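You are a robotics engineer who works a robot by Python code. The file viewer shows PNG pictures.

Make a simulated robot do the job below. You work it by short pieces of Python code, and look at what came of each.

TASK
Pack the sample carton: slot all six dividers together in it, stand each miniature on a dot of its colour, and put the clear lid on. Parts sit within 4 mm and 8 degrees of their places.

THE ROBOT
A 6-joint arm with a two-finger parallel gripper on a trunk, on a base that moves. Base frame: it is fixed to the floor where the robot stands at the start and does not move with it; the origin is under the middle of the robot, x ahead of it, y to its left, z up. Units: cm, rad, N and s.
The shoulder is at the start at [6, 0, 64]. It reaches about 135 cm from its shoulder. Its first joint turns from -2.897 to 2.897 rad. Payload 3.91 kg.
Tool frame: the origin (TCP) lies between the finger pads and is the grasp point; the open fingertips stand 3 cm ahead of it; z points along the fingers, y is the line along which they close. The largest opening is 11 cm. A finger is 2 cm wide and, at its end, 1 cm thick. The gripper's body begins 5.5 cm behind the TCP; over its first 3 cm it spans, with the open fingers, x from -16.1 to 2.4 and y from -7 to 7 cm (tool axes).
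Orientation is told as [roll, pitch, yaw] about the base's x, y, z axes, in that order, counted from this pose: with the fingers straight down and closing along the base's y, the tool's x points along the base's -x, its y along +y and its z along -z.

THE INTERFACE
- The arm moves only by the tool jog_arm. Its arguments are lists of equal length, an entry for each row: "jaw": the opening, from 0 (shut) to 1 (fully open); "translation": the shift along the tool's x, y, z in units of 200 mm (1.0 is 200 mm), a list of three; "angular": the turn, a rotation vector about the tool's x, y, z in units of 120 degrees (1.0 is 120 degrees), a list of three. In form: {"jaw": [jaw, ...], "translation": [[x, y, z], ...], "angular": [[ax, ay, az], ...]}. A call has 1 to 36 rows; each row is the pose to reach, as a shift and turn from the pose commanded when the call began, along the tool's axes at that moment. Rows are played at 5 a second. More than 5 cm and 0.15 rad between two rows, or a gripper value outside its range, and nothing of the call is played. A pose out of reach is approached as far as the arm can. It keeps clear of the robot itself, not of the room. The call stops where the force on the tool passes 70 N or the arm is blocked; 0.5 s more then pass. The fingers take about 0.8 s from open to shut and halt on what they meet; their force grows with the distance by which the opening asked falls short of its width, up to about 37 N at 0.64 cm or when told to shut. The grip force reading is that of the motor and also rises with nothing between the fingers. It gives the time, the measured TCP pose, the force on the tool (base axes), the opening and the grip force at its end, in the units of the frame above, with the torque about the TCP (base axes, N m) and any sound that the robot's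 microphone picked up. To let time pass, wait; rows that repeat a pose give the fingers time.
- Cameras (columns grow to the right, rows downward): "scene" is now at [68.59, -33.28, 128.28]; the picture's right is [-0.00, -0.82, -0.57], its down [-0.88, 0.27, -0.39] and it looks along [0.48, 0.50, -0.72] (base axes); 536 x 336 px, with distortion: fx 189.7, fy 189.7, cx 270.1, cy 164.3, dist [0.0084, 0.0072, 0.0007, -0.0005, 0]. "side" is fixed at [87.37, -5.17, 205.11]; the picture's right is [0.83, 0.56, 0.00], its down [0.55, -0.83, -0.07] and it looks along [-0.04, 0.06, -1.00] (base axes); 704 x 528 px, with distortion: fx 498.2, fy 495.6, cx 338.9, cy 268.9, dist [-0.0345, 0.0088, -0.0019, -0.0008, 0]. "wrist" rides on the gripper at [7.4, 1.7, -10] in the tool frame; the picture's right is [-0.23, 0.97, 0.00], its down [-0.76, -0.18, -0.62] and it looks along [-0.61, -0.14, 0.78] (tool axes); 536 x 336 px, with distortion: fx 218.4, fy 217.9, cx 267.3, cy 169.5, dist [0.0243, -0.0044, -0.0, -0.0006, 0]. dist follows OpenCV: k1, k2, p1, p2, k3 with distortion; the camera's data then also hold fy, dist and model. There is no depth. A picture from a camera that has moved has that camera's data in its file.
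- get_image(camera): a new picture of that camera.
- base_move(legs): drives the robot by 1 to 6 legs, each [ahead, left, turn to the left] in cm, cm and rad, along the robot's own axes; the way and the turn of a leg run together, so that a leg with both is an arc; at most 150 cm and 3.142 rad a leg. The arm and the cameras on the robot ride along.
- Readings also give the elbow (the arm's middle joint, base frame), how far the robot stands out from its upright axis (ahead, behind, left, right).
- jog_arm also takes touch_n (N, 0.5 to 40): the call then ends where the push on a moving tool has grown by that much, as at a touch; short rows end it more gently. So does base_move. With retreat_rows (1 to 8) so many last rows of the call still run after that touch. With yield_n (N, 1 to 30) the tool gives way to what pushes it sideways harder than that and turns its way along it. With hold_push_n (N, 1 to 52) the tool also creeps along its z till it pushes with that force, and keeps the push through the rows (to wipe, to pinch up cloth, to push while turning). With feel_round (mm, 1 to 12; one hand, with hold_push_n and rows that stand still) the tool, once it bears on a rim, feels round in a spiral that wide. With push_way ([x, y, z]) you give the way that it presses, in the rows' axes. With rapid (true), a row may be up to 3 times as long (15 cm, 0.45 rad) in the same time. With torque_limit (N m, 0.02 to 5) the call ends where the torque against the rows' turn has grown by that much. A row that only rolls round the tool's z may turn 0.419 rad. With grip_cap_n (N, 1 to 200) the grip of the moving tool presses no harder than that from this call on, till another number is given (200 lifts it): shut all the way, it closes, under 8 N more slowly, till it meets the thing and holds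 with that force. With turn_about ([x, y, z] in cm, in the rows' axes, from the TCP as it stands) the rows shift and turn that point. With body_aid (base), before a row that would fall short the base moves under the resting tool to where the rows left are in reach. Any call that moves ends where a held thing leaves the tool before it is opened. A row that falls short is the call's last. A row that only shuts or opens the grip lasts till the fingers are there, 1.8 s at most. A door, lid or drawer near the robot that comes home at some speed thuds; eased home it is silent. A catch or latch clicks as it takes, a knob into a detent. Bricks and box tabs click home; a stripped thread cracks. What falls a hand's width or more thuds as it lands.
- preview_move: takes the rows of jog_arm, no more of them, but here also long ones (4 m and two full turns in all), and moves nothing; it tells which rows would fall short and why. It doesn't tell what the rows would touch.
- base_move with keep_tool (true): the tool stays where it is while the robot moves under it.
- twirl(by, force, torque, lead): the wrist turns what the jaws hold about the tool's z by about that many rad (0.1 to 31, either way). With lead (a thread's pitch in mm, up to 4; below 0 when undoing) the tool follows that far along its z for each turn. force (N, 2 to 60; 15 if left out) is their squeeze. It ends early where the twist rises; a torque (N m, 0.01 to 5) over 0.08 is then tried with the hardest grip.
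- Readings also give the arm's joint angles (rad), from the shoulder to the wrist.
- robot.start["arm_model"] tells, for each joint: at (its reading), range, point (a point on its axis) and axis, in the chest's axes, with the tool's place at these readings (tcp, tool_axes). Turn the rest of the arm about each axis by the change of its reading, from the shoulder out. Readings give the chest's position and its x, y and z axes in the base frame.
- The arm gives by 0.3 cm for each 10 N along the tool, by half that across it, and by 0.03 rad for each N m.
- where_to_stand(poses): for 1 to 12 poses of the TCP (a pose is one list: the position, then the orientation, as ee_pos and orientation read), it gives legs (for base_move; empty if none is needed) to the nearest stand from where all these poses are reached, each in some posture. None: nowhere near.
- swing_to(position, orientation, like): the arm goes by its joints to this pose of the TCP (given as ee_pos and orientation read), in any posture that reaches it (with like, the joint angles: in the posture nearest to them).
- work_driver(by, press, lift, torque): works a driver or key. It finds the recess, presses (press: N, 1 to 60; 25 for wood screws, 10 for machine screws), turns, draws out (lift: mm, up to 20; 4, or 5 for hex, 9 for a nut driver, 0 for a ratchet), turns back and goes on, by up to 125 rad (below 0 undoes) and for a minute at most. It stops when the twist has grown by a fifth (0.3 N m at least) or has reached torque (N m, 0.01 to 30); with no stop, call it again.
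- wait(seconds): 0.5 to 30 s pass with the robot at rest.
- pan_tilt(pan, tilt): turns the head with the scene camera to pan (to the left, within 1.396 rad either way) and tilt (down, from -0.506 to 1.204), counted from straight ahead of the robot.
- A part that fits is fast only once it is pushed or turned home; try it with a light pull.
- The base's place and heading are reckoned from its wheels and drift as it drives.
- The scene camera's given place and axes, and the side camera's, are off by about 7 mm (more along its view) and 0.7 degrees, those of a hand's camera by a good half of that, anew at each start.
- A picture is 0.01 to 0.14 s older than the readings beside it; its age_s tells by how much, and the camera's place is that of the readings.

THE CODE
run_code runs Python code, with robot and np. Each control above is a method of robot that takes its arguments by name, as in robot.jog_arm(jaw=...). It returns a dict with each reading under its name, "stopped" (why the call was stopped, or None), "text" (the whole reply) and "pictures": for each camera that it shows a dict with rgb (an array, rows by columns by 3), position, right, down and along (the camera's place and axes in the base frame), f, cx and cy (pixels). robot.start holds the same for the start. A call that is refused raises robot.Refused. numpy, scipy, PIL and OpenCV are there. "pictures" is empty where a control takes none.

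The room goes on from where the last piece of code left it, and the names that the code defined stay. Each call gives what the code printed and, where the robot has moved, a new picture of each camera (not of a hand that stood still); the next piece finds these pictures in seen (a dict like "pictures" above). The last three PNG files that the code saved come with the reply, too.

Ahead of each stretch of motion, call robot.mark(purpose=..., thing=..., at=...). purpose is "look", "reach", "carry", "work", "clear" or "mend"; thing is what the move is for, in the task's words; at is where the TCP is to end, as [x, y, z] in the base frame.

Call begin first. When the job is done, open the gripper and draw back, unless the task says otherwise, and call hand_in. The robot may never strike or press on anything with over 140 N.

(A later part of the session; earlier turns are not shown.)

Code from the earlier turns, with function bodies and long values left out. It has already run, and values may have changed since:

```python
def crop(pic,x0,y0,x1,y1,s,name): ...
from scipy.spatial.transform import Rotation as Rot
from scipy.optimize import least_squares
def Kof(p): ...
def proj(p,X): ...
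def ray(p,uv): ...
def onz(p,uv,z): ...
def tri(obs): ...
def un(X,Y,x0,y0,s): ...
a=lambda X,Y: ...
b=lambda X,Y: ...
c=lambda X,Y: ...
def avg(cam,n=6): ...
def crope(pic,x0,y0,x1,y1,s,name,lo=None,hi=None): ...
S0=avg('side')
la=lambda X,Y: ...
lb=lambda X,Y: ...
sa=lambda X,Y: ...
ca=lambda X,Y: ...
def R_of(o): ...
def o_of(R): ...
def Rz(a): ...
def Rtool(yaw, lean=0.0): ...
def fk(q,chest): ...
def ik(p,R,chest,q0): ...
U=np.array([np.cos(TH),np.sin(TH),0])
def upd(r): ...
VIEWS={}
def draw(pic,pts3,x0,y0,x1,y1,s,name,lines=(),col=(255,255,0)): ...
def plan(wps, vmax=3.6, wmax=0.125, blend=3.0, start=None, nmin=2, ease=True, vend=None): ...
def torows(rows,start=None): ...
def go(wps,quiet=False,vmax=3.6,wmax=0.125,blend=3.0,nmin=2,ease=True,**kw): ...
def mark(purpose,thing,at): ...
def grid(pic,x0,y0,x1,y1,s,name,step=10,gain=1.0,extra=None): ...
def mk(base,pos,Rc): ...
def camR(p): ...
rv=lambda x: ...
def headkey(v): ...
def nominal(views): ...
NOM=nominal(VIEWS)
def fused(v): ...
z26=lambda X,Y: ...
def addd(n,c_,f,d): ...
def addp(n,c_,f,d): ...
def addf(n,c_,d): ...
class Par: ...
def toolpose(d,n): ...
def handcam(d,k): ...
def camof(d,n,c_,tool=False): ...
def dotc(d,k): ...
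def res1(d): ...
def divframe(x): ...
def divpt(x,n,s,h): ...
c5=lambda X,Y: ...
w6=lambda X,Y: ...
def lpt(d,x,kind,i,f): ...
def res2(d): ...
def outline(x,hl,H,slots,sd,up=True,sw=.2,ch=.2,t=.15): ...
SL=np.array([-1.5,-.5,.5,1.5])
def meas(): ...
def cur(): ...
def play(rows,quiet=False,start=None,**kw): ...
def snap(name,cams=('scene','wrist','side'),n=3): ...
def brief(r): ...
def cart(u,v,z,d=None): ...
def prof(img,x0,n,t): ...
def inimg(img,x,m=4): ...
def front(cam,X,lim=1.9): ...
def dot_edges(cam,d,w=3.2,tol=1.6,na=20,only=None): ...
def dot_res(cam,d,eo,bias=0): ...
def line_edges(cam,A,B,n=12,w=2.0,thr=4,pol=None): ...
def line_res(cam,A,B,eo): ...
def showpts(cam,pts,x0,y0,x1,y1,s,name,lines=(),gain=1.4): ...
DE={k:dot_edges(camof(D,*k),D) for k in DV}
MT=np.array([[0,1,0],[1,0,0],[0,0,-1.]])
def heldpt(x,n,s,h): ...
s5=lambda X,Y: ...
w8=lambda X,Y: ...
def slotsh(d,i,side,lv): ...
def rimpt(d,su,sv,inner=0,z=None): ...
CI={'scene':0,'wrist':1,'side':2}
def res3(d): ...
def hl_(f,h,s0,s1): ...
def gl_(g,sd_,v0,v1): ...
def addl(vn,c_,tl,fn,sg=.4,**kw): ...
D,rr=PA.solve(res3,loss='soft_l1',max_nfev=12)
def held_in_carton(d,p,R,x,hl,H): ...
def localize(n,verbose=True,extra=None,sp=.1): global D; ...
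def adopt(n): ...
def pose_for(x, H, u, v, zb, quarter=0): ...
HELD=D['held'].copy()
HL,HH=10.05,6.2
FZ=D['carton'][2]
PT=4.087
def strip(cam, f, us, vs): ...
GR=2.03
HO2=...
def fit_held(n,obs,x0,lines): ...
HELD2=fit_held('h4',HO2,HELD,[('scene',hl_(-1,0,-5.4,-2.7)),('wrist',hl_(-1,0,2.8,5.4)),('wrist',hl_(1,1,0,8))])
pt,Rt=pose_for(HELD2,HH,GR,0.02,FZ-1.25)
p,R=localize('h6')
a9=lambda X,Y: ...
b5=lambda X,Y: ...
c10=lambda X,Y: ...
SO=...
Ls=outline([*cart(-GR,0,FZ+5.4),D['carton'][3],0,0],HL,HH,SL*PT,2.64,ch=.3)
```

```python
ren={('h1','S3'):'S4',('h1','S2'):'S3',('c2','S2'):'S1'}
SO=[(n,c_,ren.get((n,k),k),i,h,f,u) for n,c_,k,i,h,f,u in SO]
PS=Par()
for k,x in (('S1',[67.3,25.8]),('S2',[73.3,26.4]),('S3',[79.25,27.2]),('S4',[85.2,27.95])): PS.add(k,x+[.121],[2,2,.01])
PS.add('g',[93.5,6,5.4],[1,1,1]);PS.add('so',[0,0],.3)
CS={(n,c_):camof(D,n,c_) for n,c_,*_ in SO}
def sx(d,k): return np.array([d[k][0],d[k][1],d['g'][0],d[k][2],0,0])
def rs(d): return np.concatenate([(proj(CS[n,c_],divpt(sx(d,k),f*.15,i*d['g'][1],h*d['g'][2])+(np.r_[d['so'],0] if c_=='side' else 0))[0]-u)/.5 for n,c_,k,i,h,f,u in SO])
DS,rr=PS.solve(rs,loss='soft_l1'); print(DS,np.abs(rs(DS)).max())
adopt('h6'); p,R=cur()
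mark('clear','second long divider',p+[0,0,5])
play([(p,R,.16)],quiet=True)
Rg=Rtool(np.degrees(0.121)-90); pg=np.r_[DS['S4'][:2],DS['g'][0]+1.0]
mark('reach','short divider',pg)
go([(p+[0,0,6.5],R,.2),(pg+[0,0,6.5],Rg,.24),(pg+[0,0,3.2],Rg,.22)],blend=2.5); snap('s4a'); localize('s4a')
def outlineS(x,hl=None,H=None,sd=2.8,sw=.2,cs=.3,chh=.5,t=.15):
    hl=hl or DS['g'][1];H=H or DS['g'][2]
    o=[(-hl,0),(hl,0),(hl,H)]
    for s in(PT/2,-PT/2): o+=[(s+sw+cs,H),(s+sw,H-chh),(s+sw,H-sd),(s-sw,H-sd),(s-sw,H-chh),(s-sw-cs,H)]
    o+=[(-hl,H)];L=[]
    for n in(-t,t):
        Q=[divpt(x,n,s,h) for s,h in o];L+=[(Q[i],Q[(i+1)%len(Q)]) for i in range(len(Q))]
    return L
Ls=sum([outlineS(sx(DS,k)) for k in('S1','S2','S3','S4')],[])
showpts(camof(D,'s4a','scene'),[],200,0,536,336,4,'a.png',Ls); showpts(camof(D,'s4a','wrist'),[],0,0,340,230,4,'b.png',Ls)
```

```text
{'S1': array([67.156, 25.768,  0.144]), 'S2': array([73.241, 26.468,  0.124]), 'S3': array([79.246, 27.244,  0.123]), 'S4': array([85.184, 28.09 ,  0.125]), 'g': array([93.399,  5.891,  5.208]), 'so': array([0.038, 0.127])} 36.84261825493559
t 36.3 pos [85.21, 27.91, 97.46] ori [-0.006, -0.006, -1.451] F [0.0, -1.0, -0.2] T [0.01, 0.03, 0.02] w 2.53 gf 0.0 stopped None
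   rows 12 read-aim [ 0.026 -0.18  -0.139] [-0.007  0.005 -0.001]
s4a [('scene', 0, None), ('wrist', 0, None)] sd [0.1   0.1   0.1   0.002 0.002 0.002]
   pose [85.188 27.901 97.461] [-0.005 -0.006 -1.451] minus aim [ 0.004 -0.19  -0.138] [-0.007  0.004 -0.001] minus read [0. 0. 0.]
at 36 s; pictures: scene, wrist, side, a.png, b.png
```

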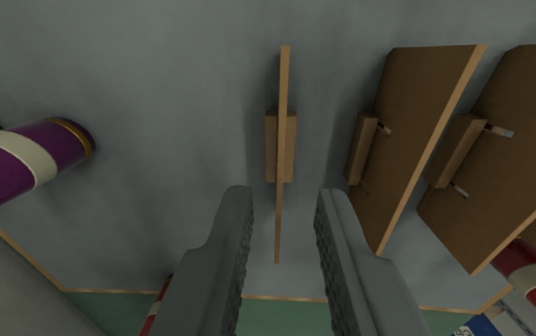

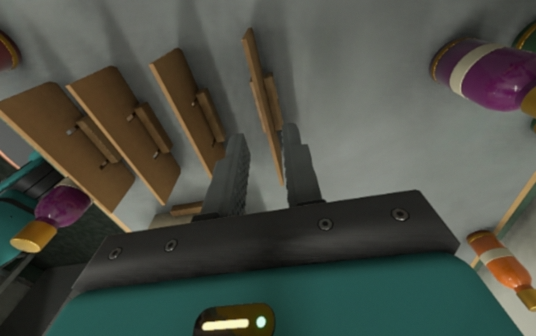

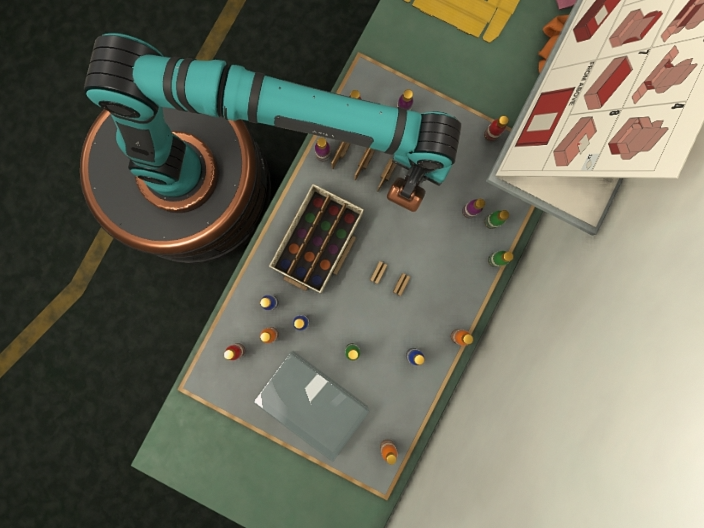

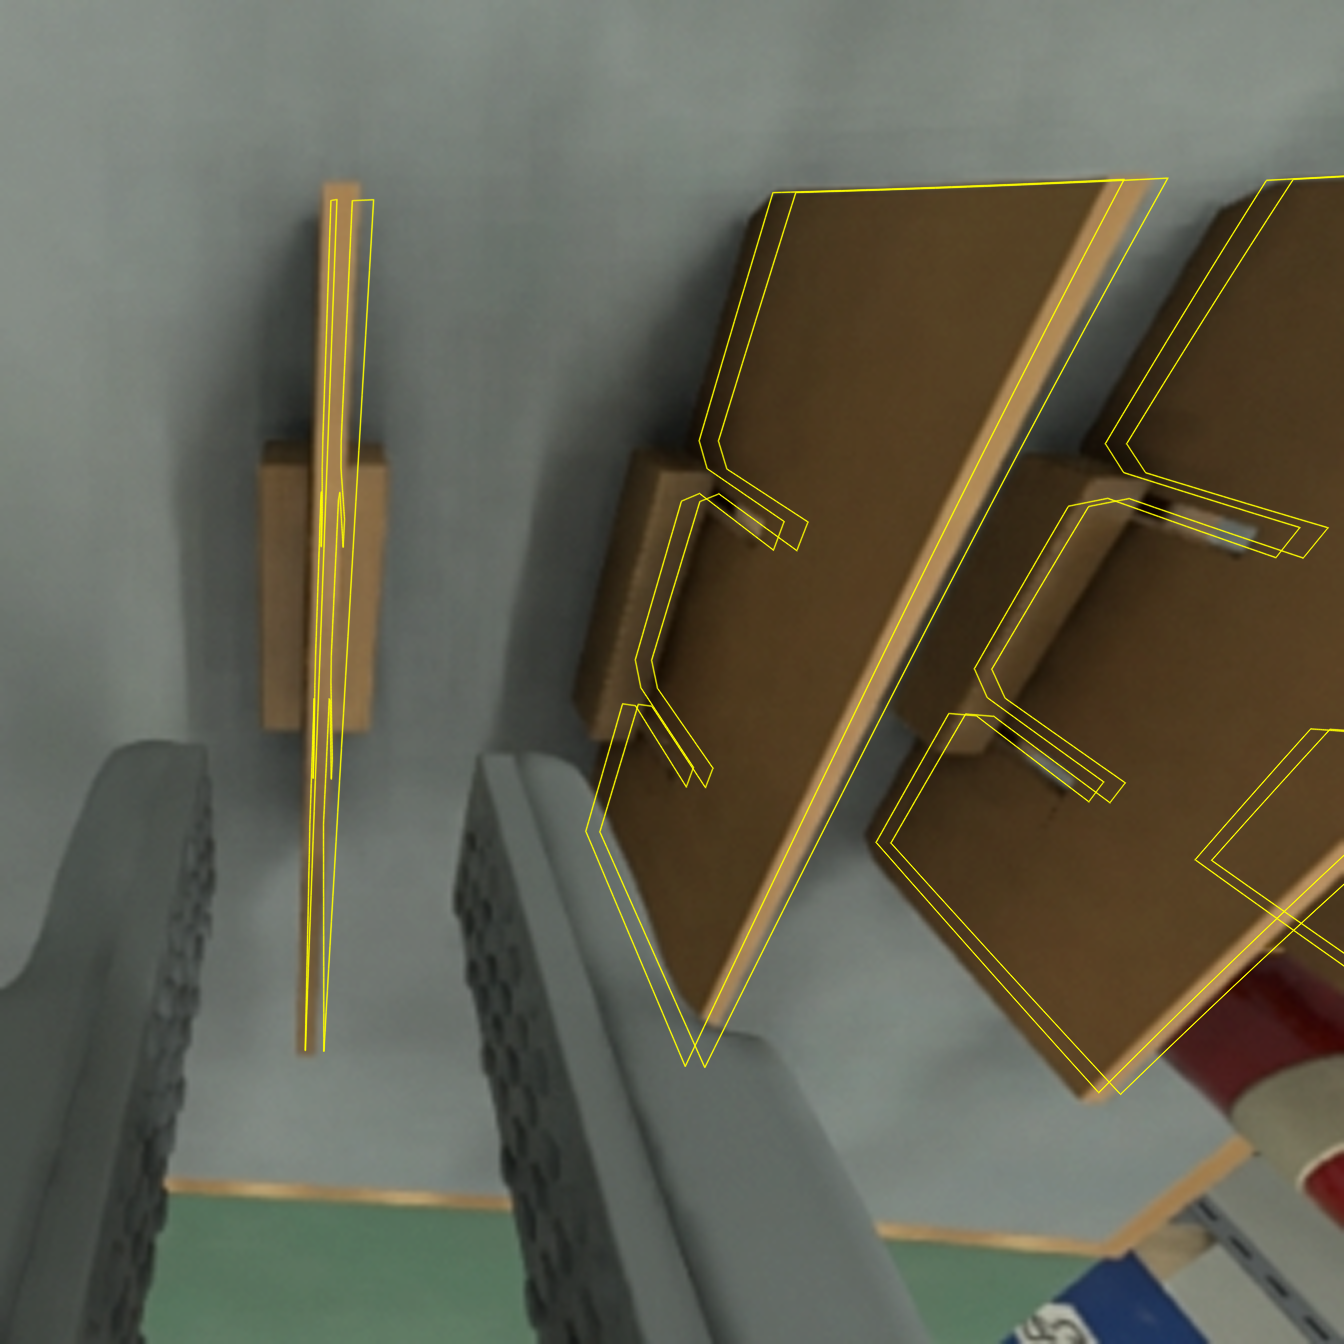

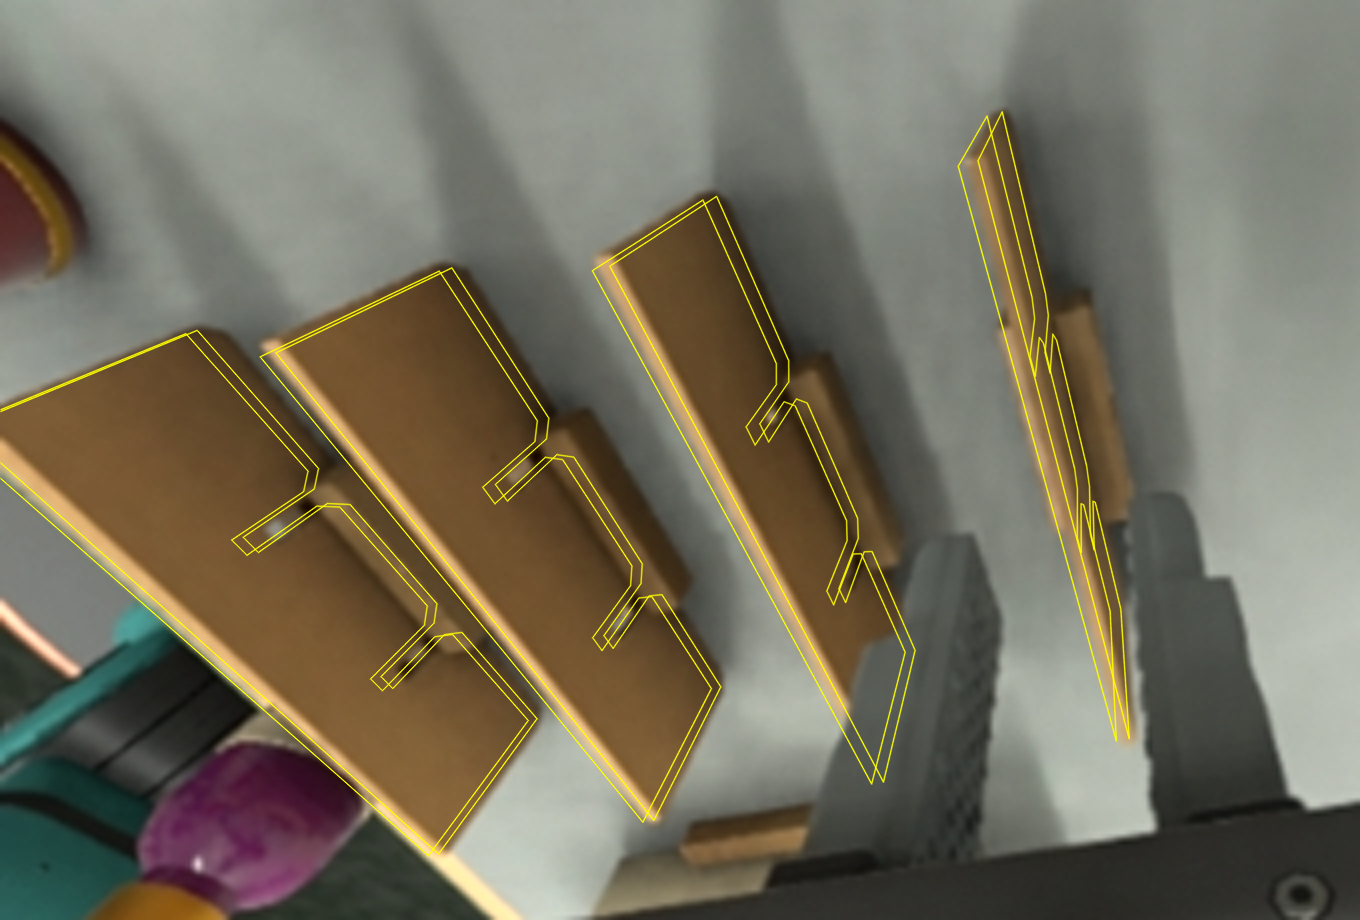

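```python
e=rs(DS).reshape(-1,2); print([o[:5] for o,x in zip(SO,e) if abs(x).max()>4]); SO=[o for o,x in zip(SO,e) if abs(x).max()<=4]
q4=lambda X,Y:un(X,Y,200,0,4); r4=lambda X,Y:un(X,Y,0,0,4)
SO+=[('s4a','scene','S4',-1,0,1,q4(324,183)),('s4a','scene','S4',-1,0,-1,q4(360,183)),('s4a','scene','S4',1,0,1,q4(296,1055)),('s4a','scene','S4',1,0,-1,q4(317,1055)),
('s4a','scene','S3',-1,0,1,q4(1107,178)),('s4a','scene','S3',-1,0,-1,q4(1151,178)),('s4a','scene','S2',1,0,1,q4(1083,1099)),('s4a','scene','S2',1,0,-1,q4(1103,1101)),
('s4a','wrist','S4',1,0,-1,r4(963,157)),('s4a','wrist','S4',1,0,1,r4(983,152)),('s4a','wrist','S4',-1,0,0,r4(1130,741)),('s4a','wrist','S3',1,0,-1,r4(595,262)),('s4a','wrist','S3',1,0,1,r4(613,255)),
('s4a','wrist','S2',1,0,-1,r4(262,345)),('s4a','wrist','S2',1,0,1,r4(279,338)),('s4a','wrist','S2',-1,0,0,r4(652,823))]
PS.add('vs4a',np.zeros(6),[.08]*3+[.002]*3);PS.add('sd',[2.6,.3,.5],[.4,.1,.2])
SE=[]
def sl_(k,f,s0,h0,s1,h1):  # s in half-lengths, h in heights
    return lambda d:(divpt(sx(d,k),f*.147,s0*d['g'][1],h0*d['g'][2]),divpt(sx(d,k),f*.147,s1*d['g'][1],h1*d['g'][2]))
def rs(d):
    dd=dict(D,vs4a=d['vs4a']);C=dict(CS)
    for c_ in('scene','wrist'): C['s4a',c_]=camof(dd,'s4a',c_)
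    o=[(proj(C[n,c_],divpt(sx(d,k),f*.147,i*(d['g'][1]-.3*h),h*d['g'][2])+(np.r_[d['so'],0] if c_=='side' else 0))[0]-u)/(.4 if n=='s4a' else .8) for n,c_,k,i,h,f,u in SO]
    o+=[line_res(C['s4a',c_],*fn(d),eo)/.4 for c_,fn,eo in SE]
    return np.concatenate(o)
DS,rr=PS.solve(rs,loss='soft_l1'); D['vs4a']=DS['vs4a']
for c_,fn in [('scene',sl_('S4',1,-.9,0,.9,0)),('scene',sl_('S4',-1,-.9,0,-.3,0)),('scene',sl_('S3',1,-.9,0,.5,0)),('scene',sl_('S3',-1,-.9,0,.5,0)),('scene',sl_('S2',1,.2,0,.9,0)),('scene',sl_('S3',1,-1,.1,-1,.8)),('scene',sl_('S2',1,1,.1,1,.8)),
 ('scene',sl_('S3',1,-.85,1,-.5,1)),('scene',sl_('S2',1,-.85,1,-.5,1)),
 ('wrist',sl_('S3',-1,-.3,0,.9,0)),('wrist',sl_('S3',1,-.3,0,.9,0)),('wrist',sl_('S2',1,-.9,0,.9,0)),('wrist',sl_('S1',1,-.9,0,.7,0)),('wrist',sl_('S1',-1,-.9,0,.7,0)),('wrist',sl_('S4',-1,-.9,0,.9,0)),('wrist',sl_('S1',-1,1,.3,1,.8)),('wrist',sl_('S2',-1,1,.1,1,.8)),('wrist',sl_('S1',1,-1,.1,-1,.8))]:
    SE.append((c_,fn,line_edges(camof(D,'s4a',c_),*fn(DS),n=8,w=1.8,thr=2.5)))
DS,rr=PS.solve(rs,loss='soft_l1'); D['vs4a']=DS['vs4a']; print(DS)
for c_,fn,eo in SE: print(c_,line_res(camof(D,'s4a',c_),*fn(DS),eo).round(1))
Ls=sum([outlineS(sx(DS,k),sd=2.6) for k in('S1','S2','S3','S4')],[])
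showpts(camof(D,'s4a','scene'),[],330,20,536,300,5,'a.png',Ls,gain=2.2); showpts(camof(D,'s4a','wrist'),[],0,0,340,230,4,'b.png',Ls)
p,R=toolpose(D,'s4a'); print(R.T@(divframe(sx(DS,'S4'))[0]-p), R.T@divframe(sx(DS,'S4'))[1])
```

```text
[('h1', 'scene', 'S4', 1, 1), ('c2', 'scene', 'S1', 1, 0)]
{'S1': array([67.376, 25.829,  0.121]), 'S2': array([73.34 , 26.565,  0.124]), 'S3': array([79.27 , 27.322,  0.124]), 'S4': array([85.199, 28.074,  0.124]), 'g': array([93.439,  5.974,  5.39 ]), 'so': array([-0.012, -0.035]), 'vs4a': array([-0.11 , -0.014, -0.008,  0.   ,  0.   , -0.   ]), 'sd': array([2.6, 0.3, 0.5])}
scene [ 0.2  0.1 -0.1 -0.1 -0.3  0.4 -0.   0.4]
scene [-0.   0.   0.  -0.3 -0.   0.3 -0.1  0.1]
scene [-0. -0. -0. -0.  0.  0.  0.  0.]
scene [-0.2 -0.3 -0.4 -0.2 -0.2 -0.3 -0.3 -0.1]
scene [ 0.  -0.   0.  -0.1 -0.   0.   0.  -0. ]
scene [ 0.2  0.1 -0.  -0.3 -0.1  0.1  0.2  0.2]
scene [-0.  -0.  -0.1  0.   0.1 -0.  -0.  -0. ]
scene [ 0.1  0.   0.1  0.1 -0.2  0.   0.2  0.2]
scene [-0.2]
wrist [-0.1 -0.2 -0.  -0.1 -0.  -0.2 -0. ]
wrist [0.1 0.1 0.2 0.2 0.2 0.2 0.2 0.2]
wrist [0.2 0.2 0.2 0.2 0.2 0.2 0.2 0.2]
wrist [ 0.6  0.6 -2.1  0.6  0.5  0.5  0.5]
wrist [-1.9 -1.5 -0.4  0.2 -2.2 -2.1]
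wrist [ 0.1 -0.   0.1  0.   0.2  0.5  0.1]
wrist [ 0.1 -0.1  0.1 -0.  -0.1 -0.1 -0.1  0. ]
wrist [ 0.1 -0.3 -0.2 -0.1 -0.  -0.1  0.1 -0.2]
wrist [ 0.   0.   0.1 -0.   0.1 -0.   0.   0. ]
[0.195 0.164 4.013] [[ 0.003  1.    -0.006]
 [ 1.    -0.003 -0.005]
 [-0.005 -0.006 -1.   ]]
at 36 s; pictures: a.png, b.png
```

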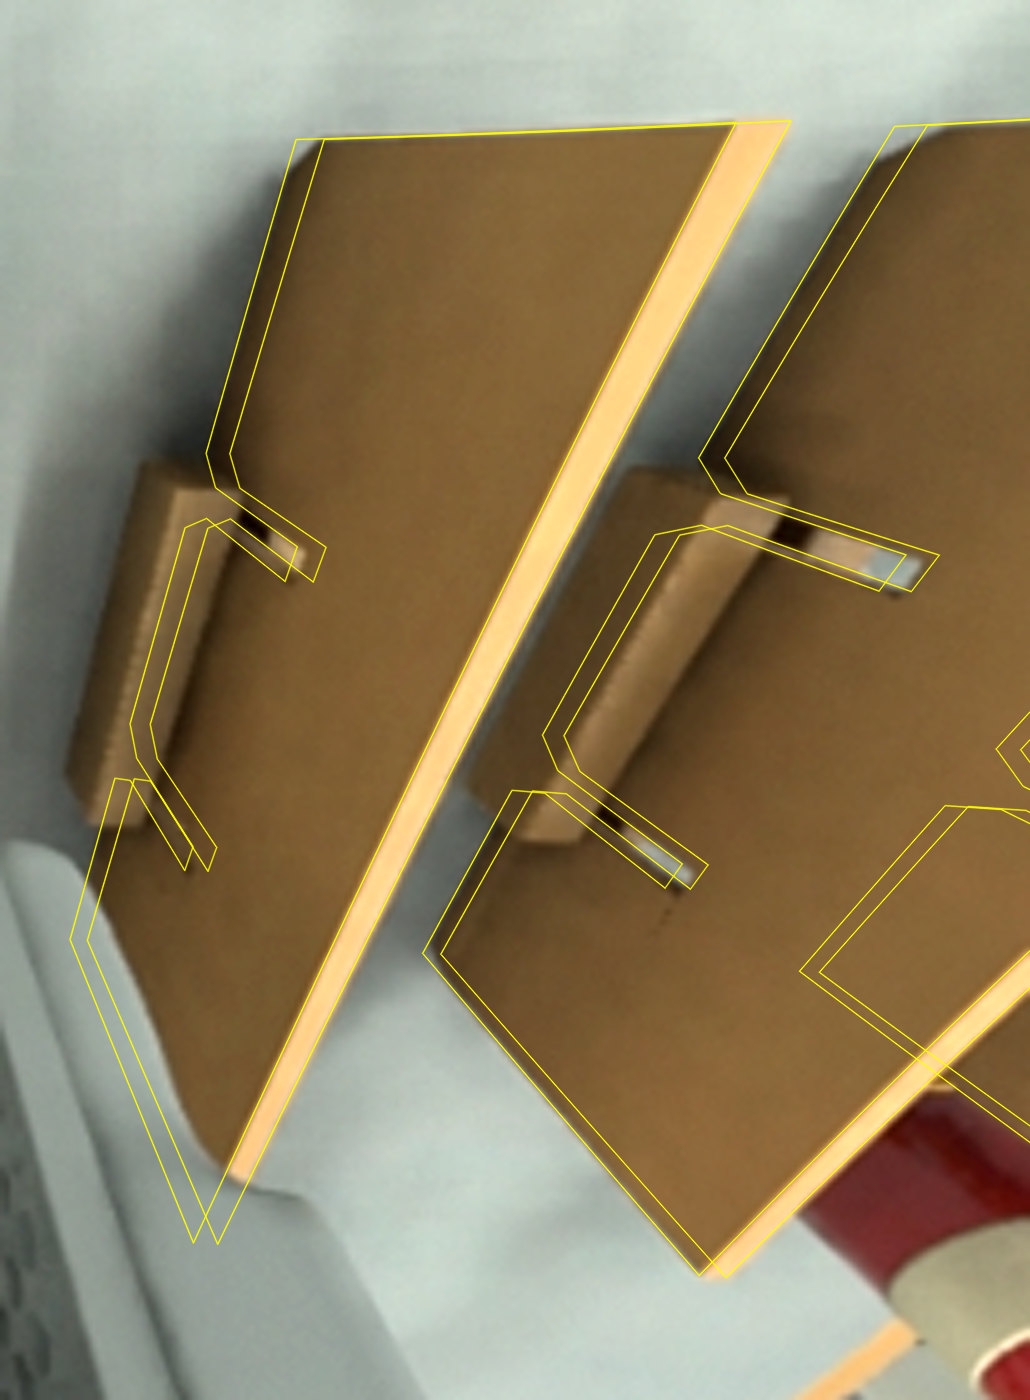

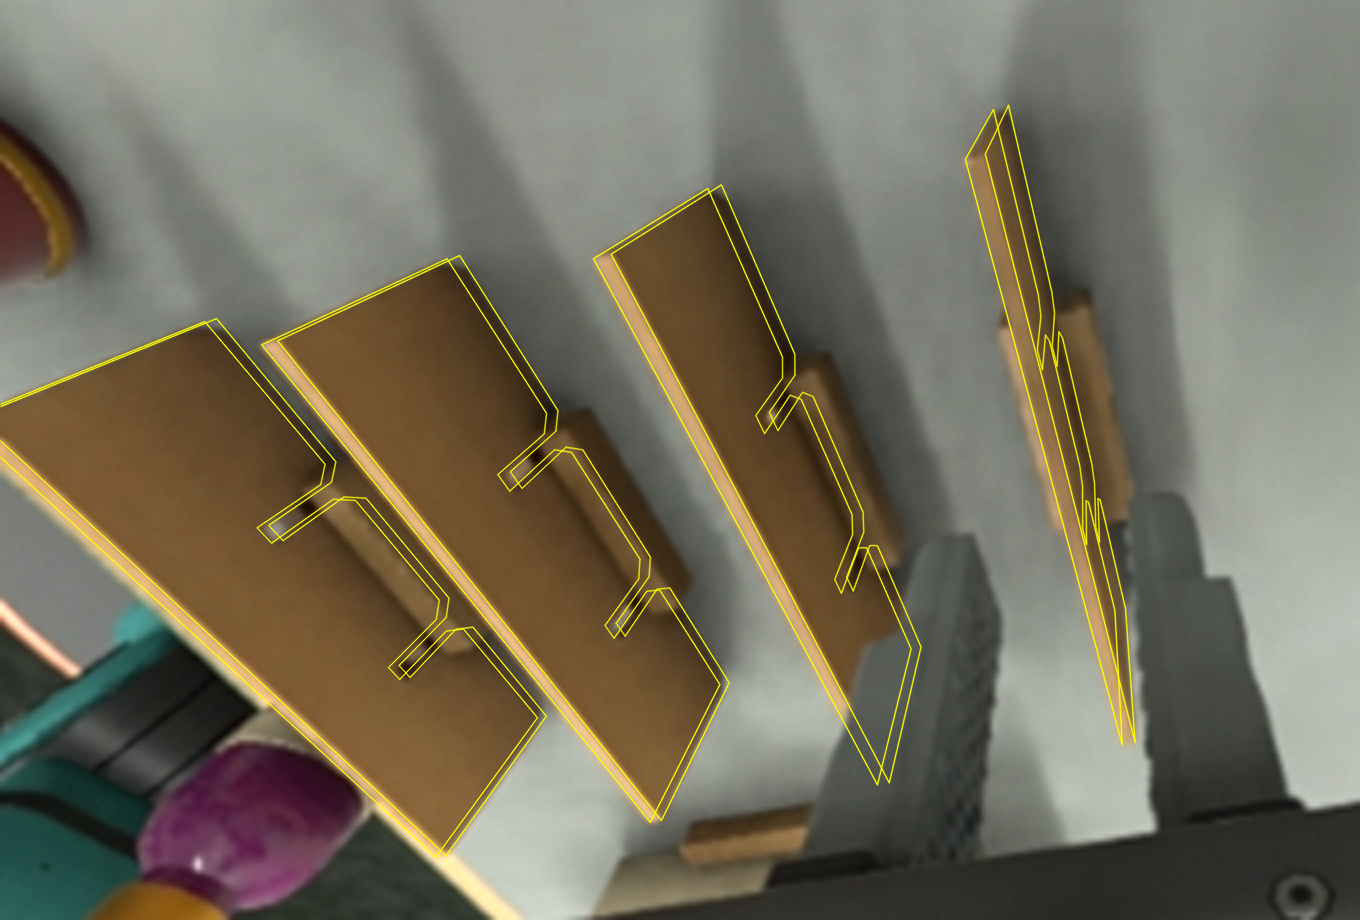

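```python
adopt('s4a'); SHL,SH=5.975,5.39
def grab_short(k):
    Rg=Rtool(np.degrees(0.123)-90); pg=np.r_[DS[k][:2],DS['g'][0]+.9]+.03*U
    return pg,Rg
pg,Rg=grab_short('S4')
rows=plan([(pg+[0,0,1.5],Rg,.2),(pg,Rg,.16)],vmax=2); rows+=[(pg,Rg,0.)]
play(rows)
def carry_short(v,lift=8.6):
    p,R=cur(); Rg=Rtool(np.degrees(D['carton'][3])); t_=cart(0,v,102.0)
    mark('carry','short divider',cart(0,v,95.5))
    go([(p+[0,0,lift],R),(t_+[0,0,1.4],Rg),(t_,Rg)],blend=[3,1.2])
carry_short(-1.5*PT); snap('s4b'); localize('s4b')
grid(VIEWS['s4b']['scene'],230,0,380,280,5,'a.png',gain=2); grid(VIEWS['s4b']['wrist'],170,0,330,170,8,'b.png',gain=1.6)
```

```text
t 37.9 pos [85.31, 28.22, 94.4] ori [-0.003, 0.001, -1.451] F [-2.6, -0.1, 0.9] T [0.01, 0.16, -0.01] w 0.2 gf 36.9 stopped None
   rows 5 read-aim [0.081 0.142 0.061] [ 0.001  0.003 -0.003]
t 42.7 pos [75.9, -2.41, 101.78] ori [-0.007, 0.0, 0.124] F [-0.2, 0.5, 0.8] T [0.0, -0.02, 0.0] w 0.2 gf 37.3 stopped None
   rows 18 read-aim [ 0.029 -0.051 -0.22 ] [-0.007 -0.001  0.001]
s4b [('scene', 125, 0.38), ('wrist', 102, 0.3)] sd [0.032 0.02  0.018 0.001 0.002 0.001]
   pose [ 76.018  -2.384 101.782] [-0.001  0.004  0.117] minus aim [ 0.147 -0.026 -0.218] [-0.002  0.004 -0.006] minus read [ 0.075 -0.028 -0.079]
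at 43 s; pictures: scene, wrist, side, a.png, b.png
```

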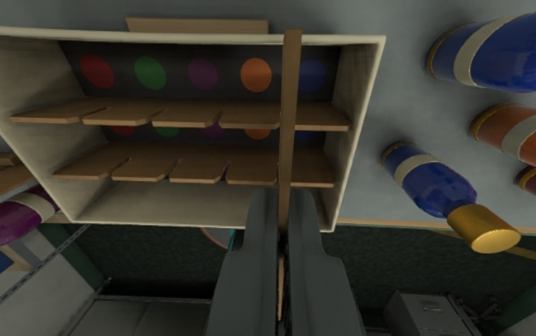

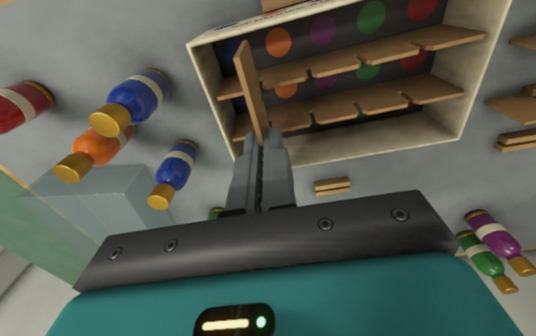

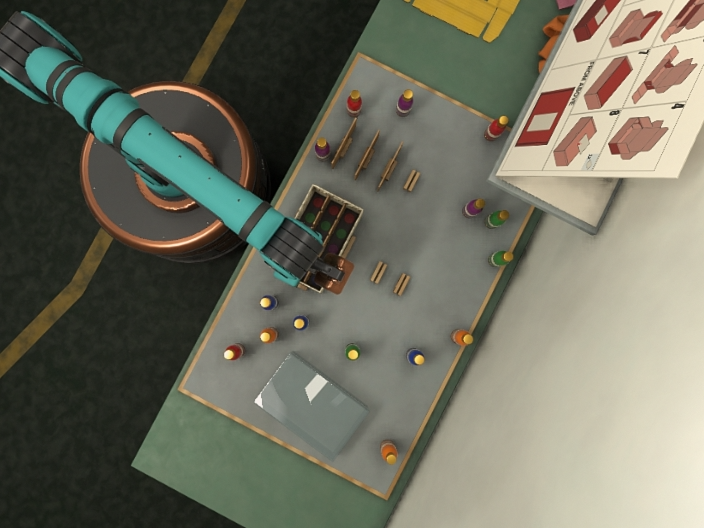

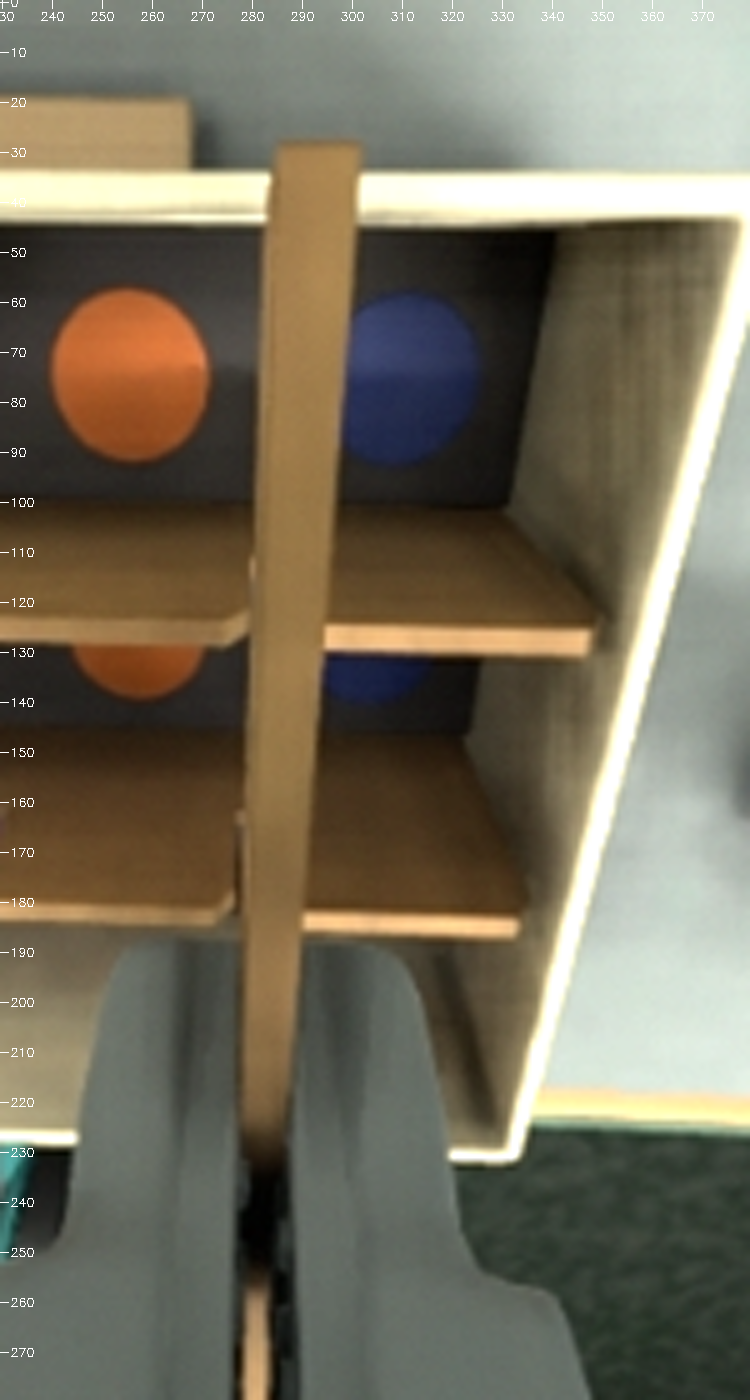

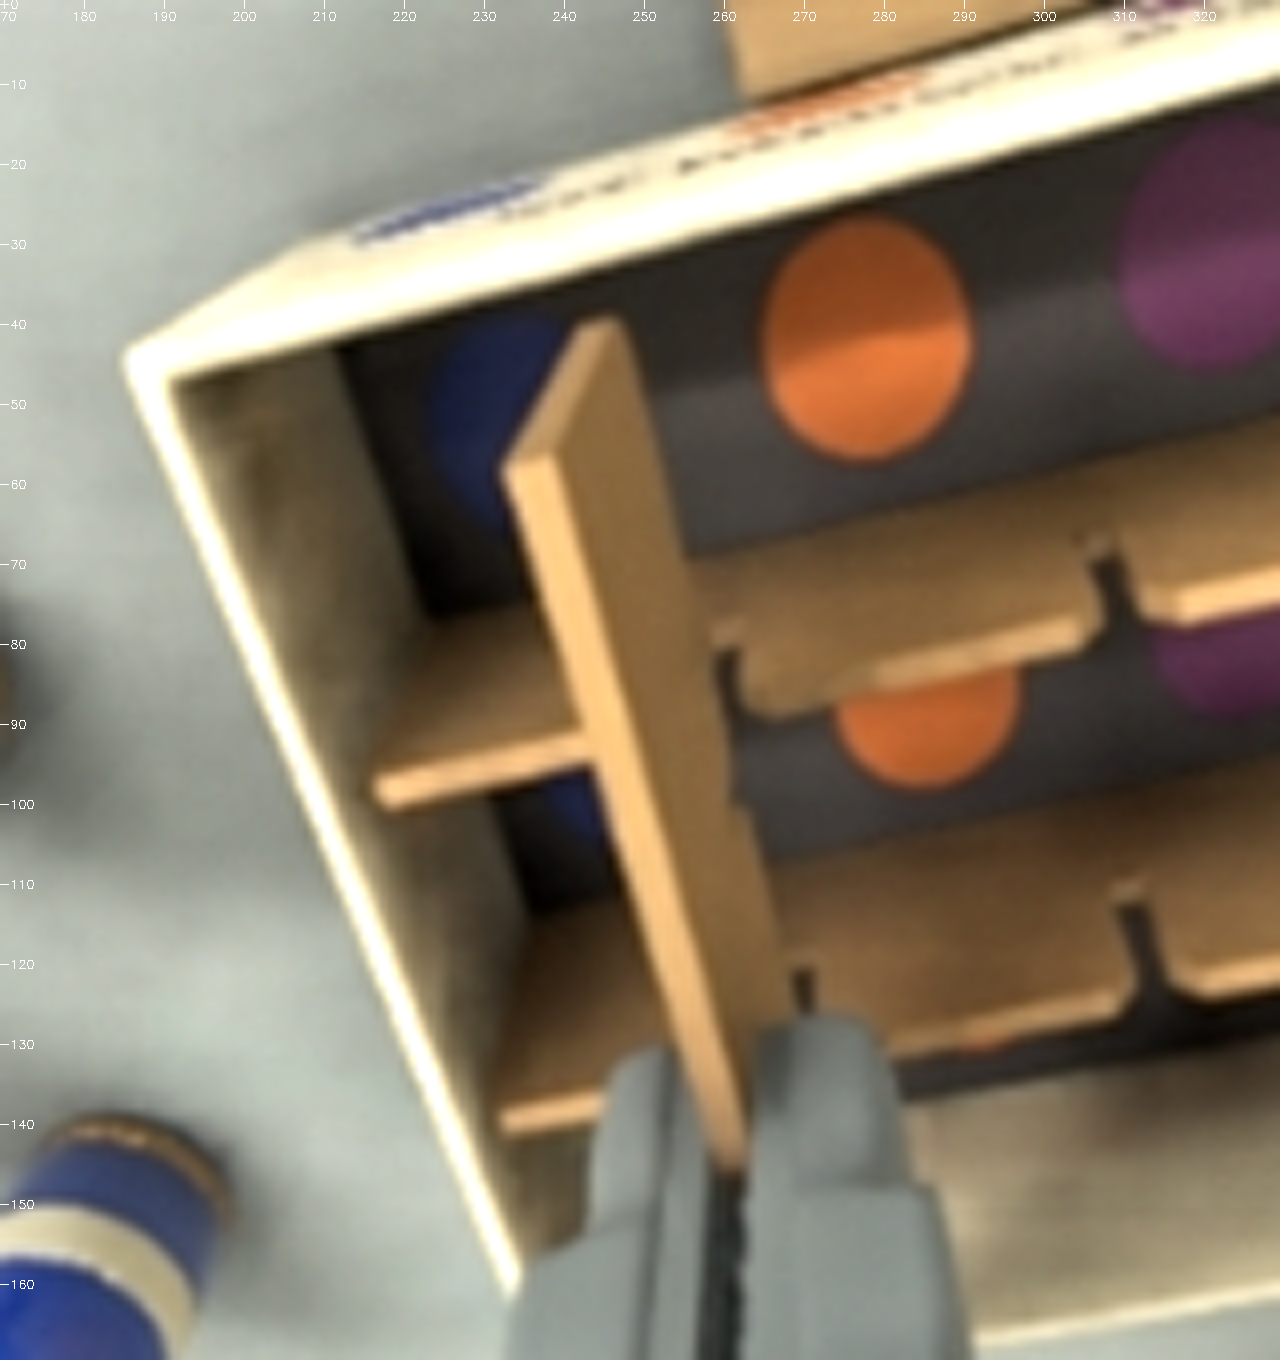

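```python
for n,v in VIEWS.items():
    Rw=camR(v['wrist']).T@NOM['wrist'][1]
    Rs=camR(v['scene'])@Rw; k=headkey(v)
    print(n,v['head'],Rot.from_matrix(Rs@NOM[k][1].T).as_rotvec() if k in NOM else None, v['R'].T@(v['scene']['position']-v['p']))
im=np.hstack([VIEWS[n]['scene']['rgb'][170:336,215:365] for n in('h1','h6','s4b')]); crop(np.clip(im*2.,0,255).astype(np.uint8),0,0,450,166,3,'a.png')
im=np.hstack([VIEWS[n]['wrist']['rgb'][110:276,185:335] for n in('h1','h6','s4b')]); crop(np.clip(im*1.5,0,255).astype(np.uint8),0,0,450,166,3,'b.png')
```

```text
start [0.604, -0.497] [-0.001  0.    -0.001] [-15.429   4.269  -6.85 ]
b0 [0.604, -0.497] [-0.001 -0.     0.001] [-15.357   4.422  -6.961]
b1 [0.035, 0.541] [-0.    -0.     0.001] [-5.567  0.538 -3.385]
c1 [0.035, 0.541] [-0.    -0.001  0.001] [-5.499  0.261 -3.369]
c2 [0.035, 0.541] [ 0.001  0.    -0.   ] [-5.546  0.194 -3.208]
g1 [0.035, 0.541] [-0.001 -0.    -0.001] [-5.461  0.317 -3.335]
h1 [0.035, 0.541] [ 0.    -0.001  0.001] [-5.511  0.391 -3.207]
h2 [0.035, 0.541] [ 0.001 -0.002  0.001] [-5.575  0.322 -3.32 ]
h3 [0.035, 0.541] [-0.001 -0.001 -0.001] [-5.564  0.24  -3.309]
g2a [0.035, 0.541] [ 0.001 -0.    -0.   ] [-5.55   0.358 -3.278]
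h4 [0.035, 0.541] [-0.001 -0.     0.   ] [-5.645  0.397 -3.312]
h5 [0.035, 0.541] [ 0.    -0.001  0.001] [-5.573  0.341 -3.207]
h6 [0.035, 0.541] [ 0.001  0.002 -0.   ] [-5.641  0.383 -3.244]
s4a [0.035, 0.541] [-0.    -0.001 -0.003] [-5.533  0.263 -3.308]
s4b [0.035, 0.541] [ 0.001  0.    -0.001] [-5.658  0.419 -3.453]
at 43 s; pictures: a.png, b.png
```

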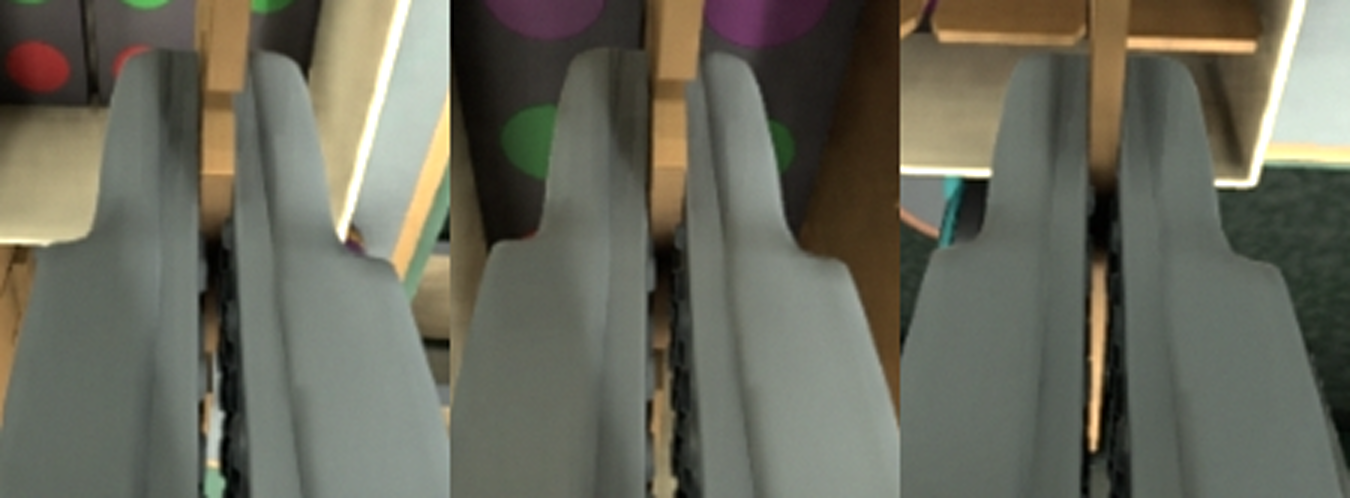

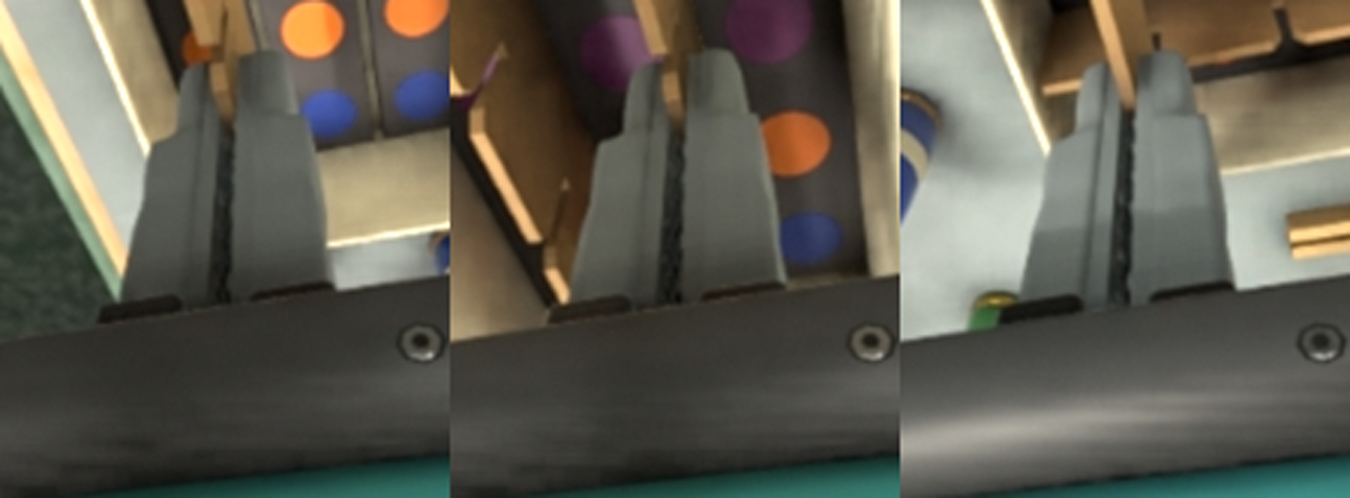

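```python
PIV=np.array([-8.6,0,-12.9])
def camof(d,n,c_,tool=False):
    v=VIEWS[n]
    if c_=='side':
        e=d['side']; return mk(v[c_],S0['position']+e[:3],rv(e[3:])@camR(S0))
    pc,Rc=handcam(d,c_ if c_=='wrist' else headkey(v))
    if c_=='scene' and 'hb'+n in d:
        Q=rv([d['hb'+n][0],d['hb'+n][1],0]); pc=PIV+Q@(pc-PIV); Rc=Rc@Q.T
    if tool: return mk(v[c_],pc,Rc)
    p,R=toolpose(d,n); return mk(v[c_],p+R@pc,Rc@R.T)
# finger outline in the head camera as reference: fit its edges once in picture h1
FE={'tipL':lambda w,f:(np.array([f[0],w/2+.15,2.82]),np.array([f[0],w/2+.6,2.82])),'tipR':lambda w,f:(np.array([f[0],-w/2-.15+f[3],2.82]),np.array([f[0],-w/2-.6+f[3],2.82])),
    'outL':lambda w,f:(np.array([f[4],w/2+f[1],2.2]),np.array([f[4],w/2+f[2],1.0])),'outR':lambda w,f:(np.array([f[4],-w/2-f[1]+f[3],2.2]),np.array([f[4],-w/2-f[2]+f[3],1.0]))}
FP=np.array([-.93,1.0,1.05,-.08,-.7])
cam=camof(D,'h1','scene',True)
for it in range(3):
    E={k:line_edges(cam,*fn(.293,FP),n=8,w=3 if it==0 else 1.5) for k,fn in FE.items()}
    FP=least_squares(lambda f:np.concatenate([line_res(cam,*FE[k](.293,f),E[k]) for k in FE]+[[(f[4]+.7)*100]]),FP,loss='soft_l1').x
print(FP,{k:line_res(cam,*FE[k](.293,FP),E[k]).round(1) for k in FE})
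def hs_(f,s0,h0,s1,h1): return lambda d:(heldpt(d['held'],f*.147,s0,h0),heldpt(d['held'],f*.147,s1,h1))
def ld_(g,f,v0,v1): return lambda d:(cart(d['lu'][int(g>0)]+f*.147,v0,FZ+5.4,d),cart(d['lu'][int(g>0)]+f*.147,v1,FZ+5.4,d))
def rim_(a0,b0,a1,b1,inn=0): return lambda d:(cart(a0*(d['rim'][0]-inn*d['rim'][3]*(a0==a1)),b0*(d['rim'][1]-inn*d['rim'][3]*(b0==b1)),d['rim'][2],d),cart(a1*(d['rim'][0]-inn*d['rim'][3]*(a0==a1)),b1*(d['rim'][1]-inn*d['rim'][3]*(b0==b1)),d['rim'][2],d))
WARM=[1,0,-1]
def fit_short(n,held0,fix=False,show=True):
    global D
    Q=Par();Q.add('v'+n,np.zeros(6),[.1]*3+[.002]*3);Q.add('hb'+n,D.get('hb_last',[0,0]),.012,mean=[0,0]);Q.add('held',held0,[.01,.02,.02,.001,.001,.002] if fix else [.03,.3,.3,.003,.003,.005]);Q.add('lu',[-GR,GR],.1)
    Lh=[('scene',hs_(1,-5.7,0,-1.6,0)),('scene',hs_(-1,-5.7,0,-1.6,0)),('scene',lambda d:(heldpt(d['held'],-.08,-SHL,0),heldpt(d['held'],.08,-SHL,0))),
        ('wrist',hs_(-1,1.8,0,5.7,0)),('wrist',hs_(1,2.5,0,5.7,0)),('wrist',hs_(1,3,SH,5.4,SH)),('wrist',hs_(-1,SHL,.4,SHL,4.4)),('wrist',lambda d:(heldpt(d['held'],-.05,SHL,0),heldpt(d['held'],.05,SHL,0)))]
    Lc=[(c_,ld_(g,f,v-1.3,v+1.3)) for c_ in('scene','wrist') for g in(-1,1) for f in(-1,1) for v in np.arange(-2,3)*PT]
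    d=dict(D,**Q.d())
    for it,(w,tol,lw) in enumerate(((5.5,3.6,5),(3.2,1.5,2.5),(3.2,1.0,1.3))):
        E={c_:dot_edges(camof(d,n,c_),d,w=w,tol=tol) for c_ in('scene','wrist')}
        EF={k:line_edges(camof(d,n,'scene',True),*fn(.293,FP),n=6,w=min(lw,4)) for k,fn in FE.items()} if it else {}
        EH=[(c_,fn,line_edges(camof(d,n,c_,True),*fn(d),n=6,w=lw if (it or i==2) else 4,thr=3)) for i,(c_,fn) in enumerate(Lh) if it or i in(0,1,2,3)]
        EC=[(c_,fn,line_edges(camof(d,n,c_),*fn(d),n=3,w=1.3,thr=8)) for c_,fn in Lc] if it==2 else []
        EC=[e for e in EC if len(e[2][0])==3]
        def f(x):
            d=dict(D,**x);C={(c_,t):camof(d,n,c_,t) for c_ in('scene','wrist') for t in(0,1)}
            return np.concatenate([dot_res(C[c_,0],d,E[c_],d['bias'][CI[c_]])/.35 for c_ in E]+[line_res(C['scene',1],*FE[k](.293,FP),EF[k])/.5 for k in EF]
                +[line_res(C[c_,1],*fn(d),eo)/.5 for c_,fn,eo in EH]+[line_res(C[c_,0],*fn(d),eo)/.6 for c_,fn,eo in EC])
        x,r_=Q.solve(f,loss='soft_l1',max_nfev=15); d=dict(D,**x)
    D=dict(D);D['v'+n]=x['v'+n];D['hb'+n]=x['hb'+n];D['hb_last']=x['hb'+n]
    for c_ in E: DE[n,c_]=E[c_]
    p,R=toolpose(D,n)
    print(n,'dots',[(len(E[c_][0]),round(float(np.std(dot_res(camof(D,n,c_),D,E[c_]))),2) if len(E[c_][0]) else 0) for c_ in E],'head',x['hb'+n],'held',x['held'],'long u',x['lu'],'minus aim',p-VIEWS[n]['est'][0],'minus read',x['v'+n])
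    print('  held edges',[(len(eo[0]),round(float(np.abs(line_res(camof(d,n,c_,1),*fn(d),eo)).mean()),1)) for c_,fn,eo in EH if len(eo[0])])
    print(held_in_carton(D,p,R,x['held'],SHL,SH))
    if show:
        Ls=sum([outline([*cart(u,0,FZ+5.4),D['carton'][3],0,0],HL,HH,SL*PT,2.64,ch=.3) for u in x['lu']],[])
        Ls+=[(p+R@MT@a_,p+R@MT@b_) for a_,b_ in outlineS(x['held'])]
        showpts(camof(D,n,'scene'),[],150,0,420,260,4,'a.png',Ls,gain=1.8); showpts(camof(D,n,'wrist'),[],170,0,400,180,5,'b.png',Ls)
    return x['held']
HS=fit_short('s4b',np.array([-.043,0,-.95,.0025,-.0035,0]))
```

```text
[-1.018  1.079  1.037 -0.09  -0.7  ] {'tipL': array([-0.5, -0.5, -0.5, -0.4,  0. ,  0.1,  0.1, -0.9]), 'tipR': array([-0.3, -1.3, -0.6, -0.4, -0.2]), 'outL': array([-0. ,  0. ,  0.4, -0.5, -0.1, -0. ,  0. ,  0.2]), 'outR': array([ 0.1,  0. ,  0.1, -0.2, -0.1, -0.3, -0.1,  0.4])}
s4b dots [(129, 0.12), (110, 0.19)] head [ 0.004 -0.003] held [ 0.029 -0.054 -0.659  0.008 -0.001 -0.001] long u [-2.067  2.003] minus aim [ 0.058  0.004 -0.083] minus read [-0.014  0.003  0.055  0.003  0.    -0.002]
  held edges [(6, 0.7), (6, 0.3), (6, 0.6), (6, 0.1), (6, 0.2), (5, 0.1), (6, 0.2), (6, 0.1)]
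[[ 6.1   -6.08   6.646]
 [ 0.125 -6.116  6.633]
 [-5.85  -6.152  6.619]
 [ 0.112 -6.106 12.023]]
at 43 s; pictures: a.png, b.png
```

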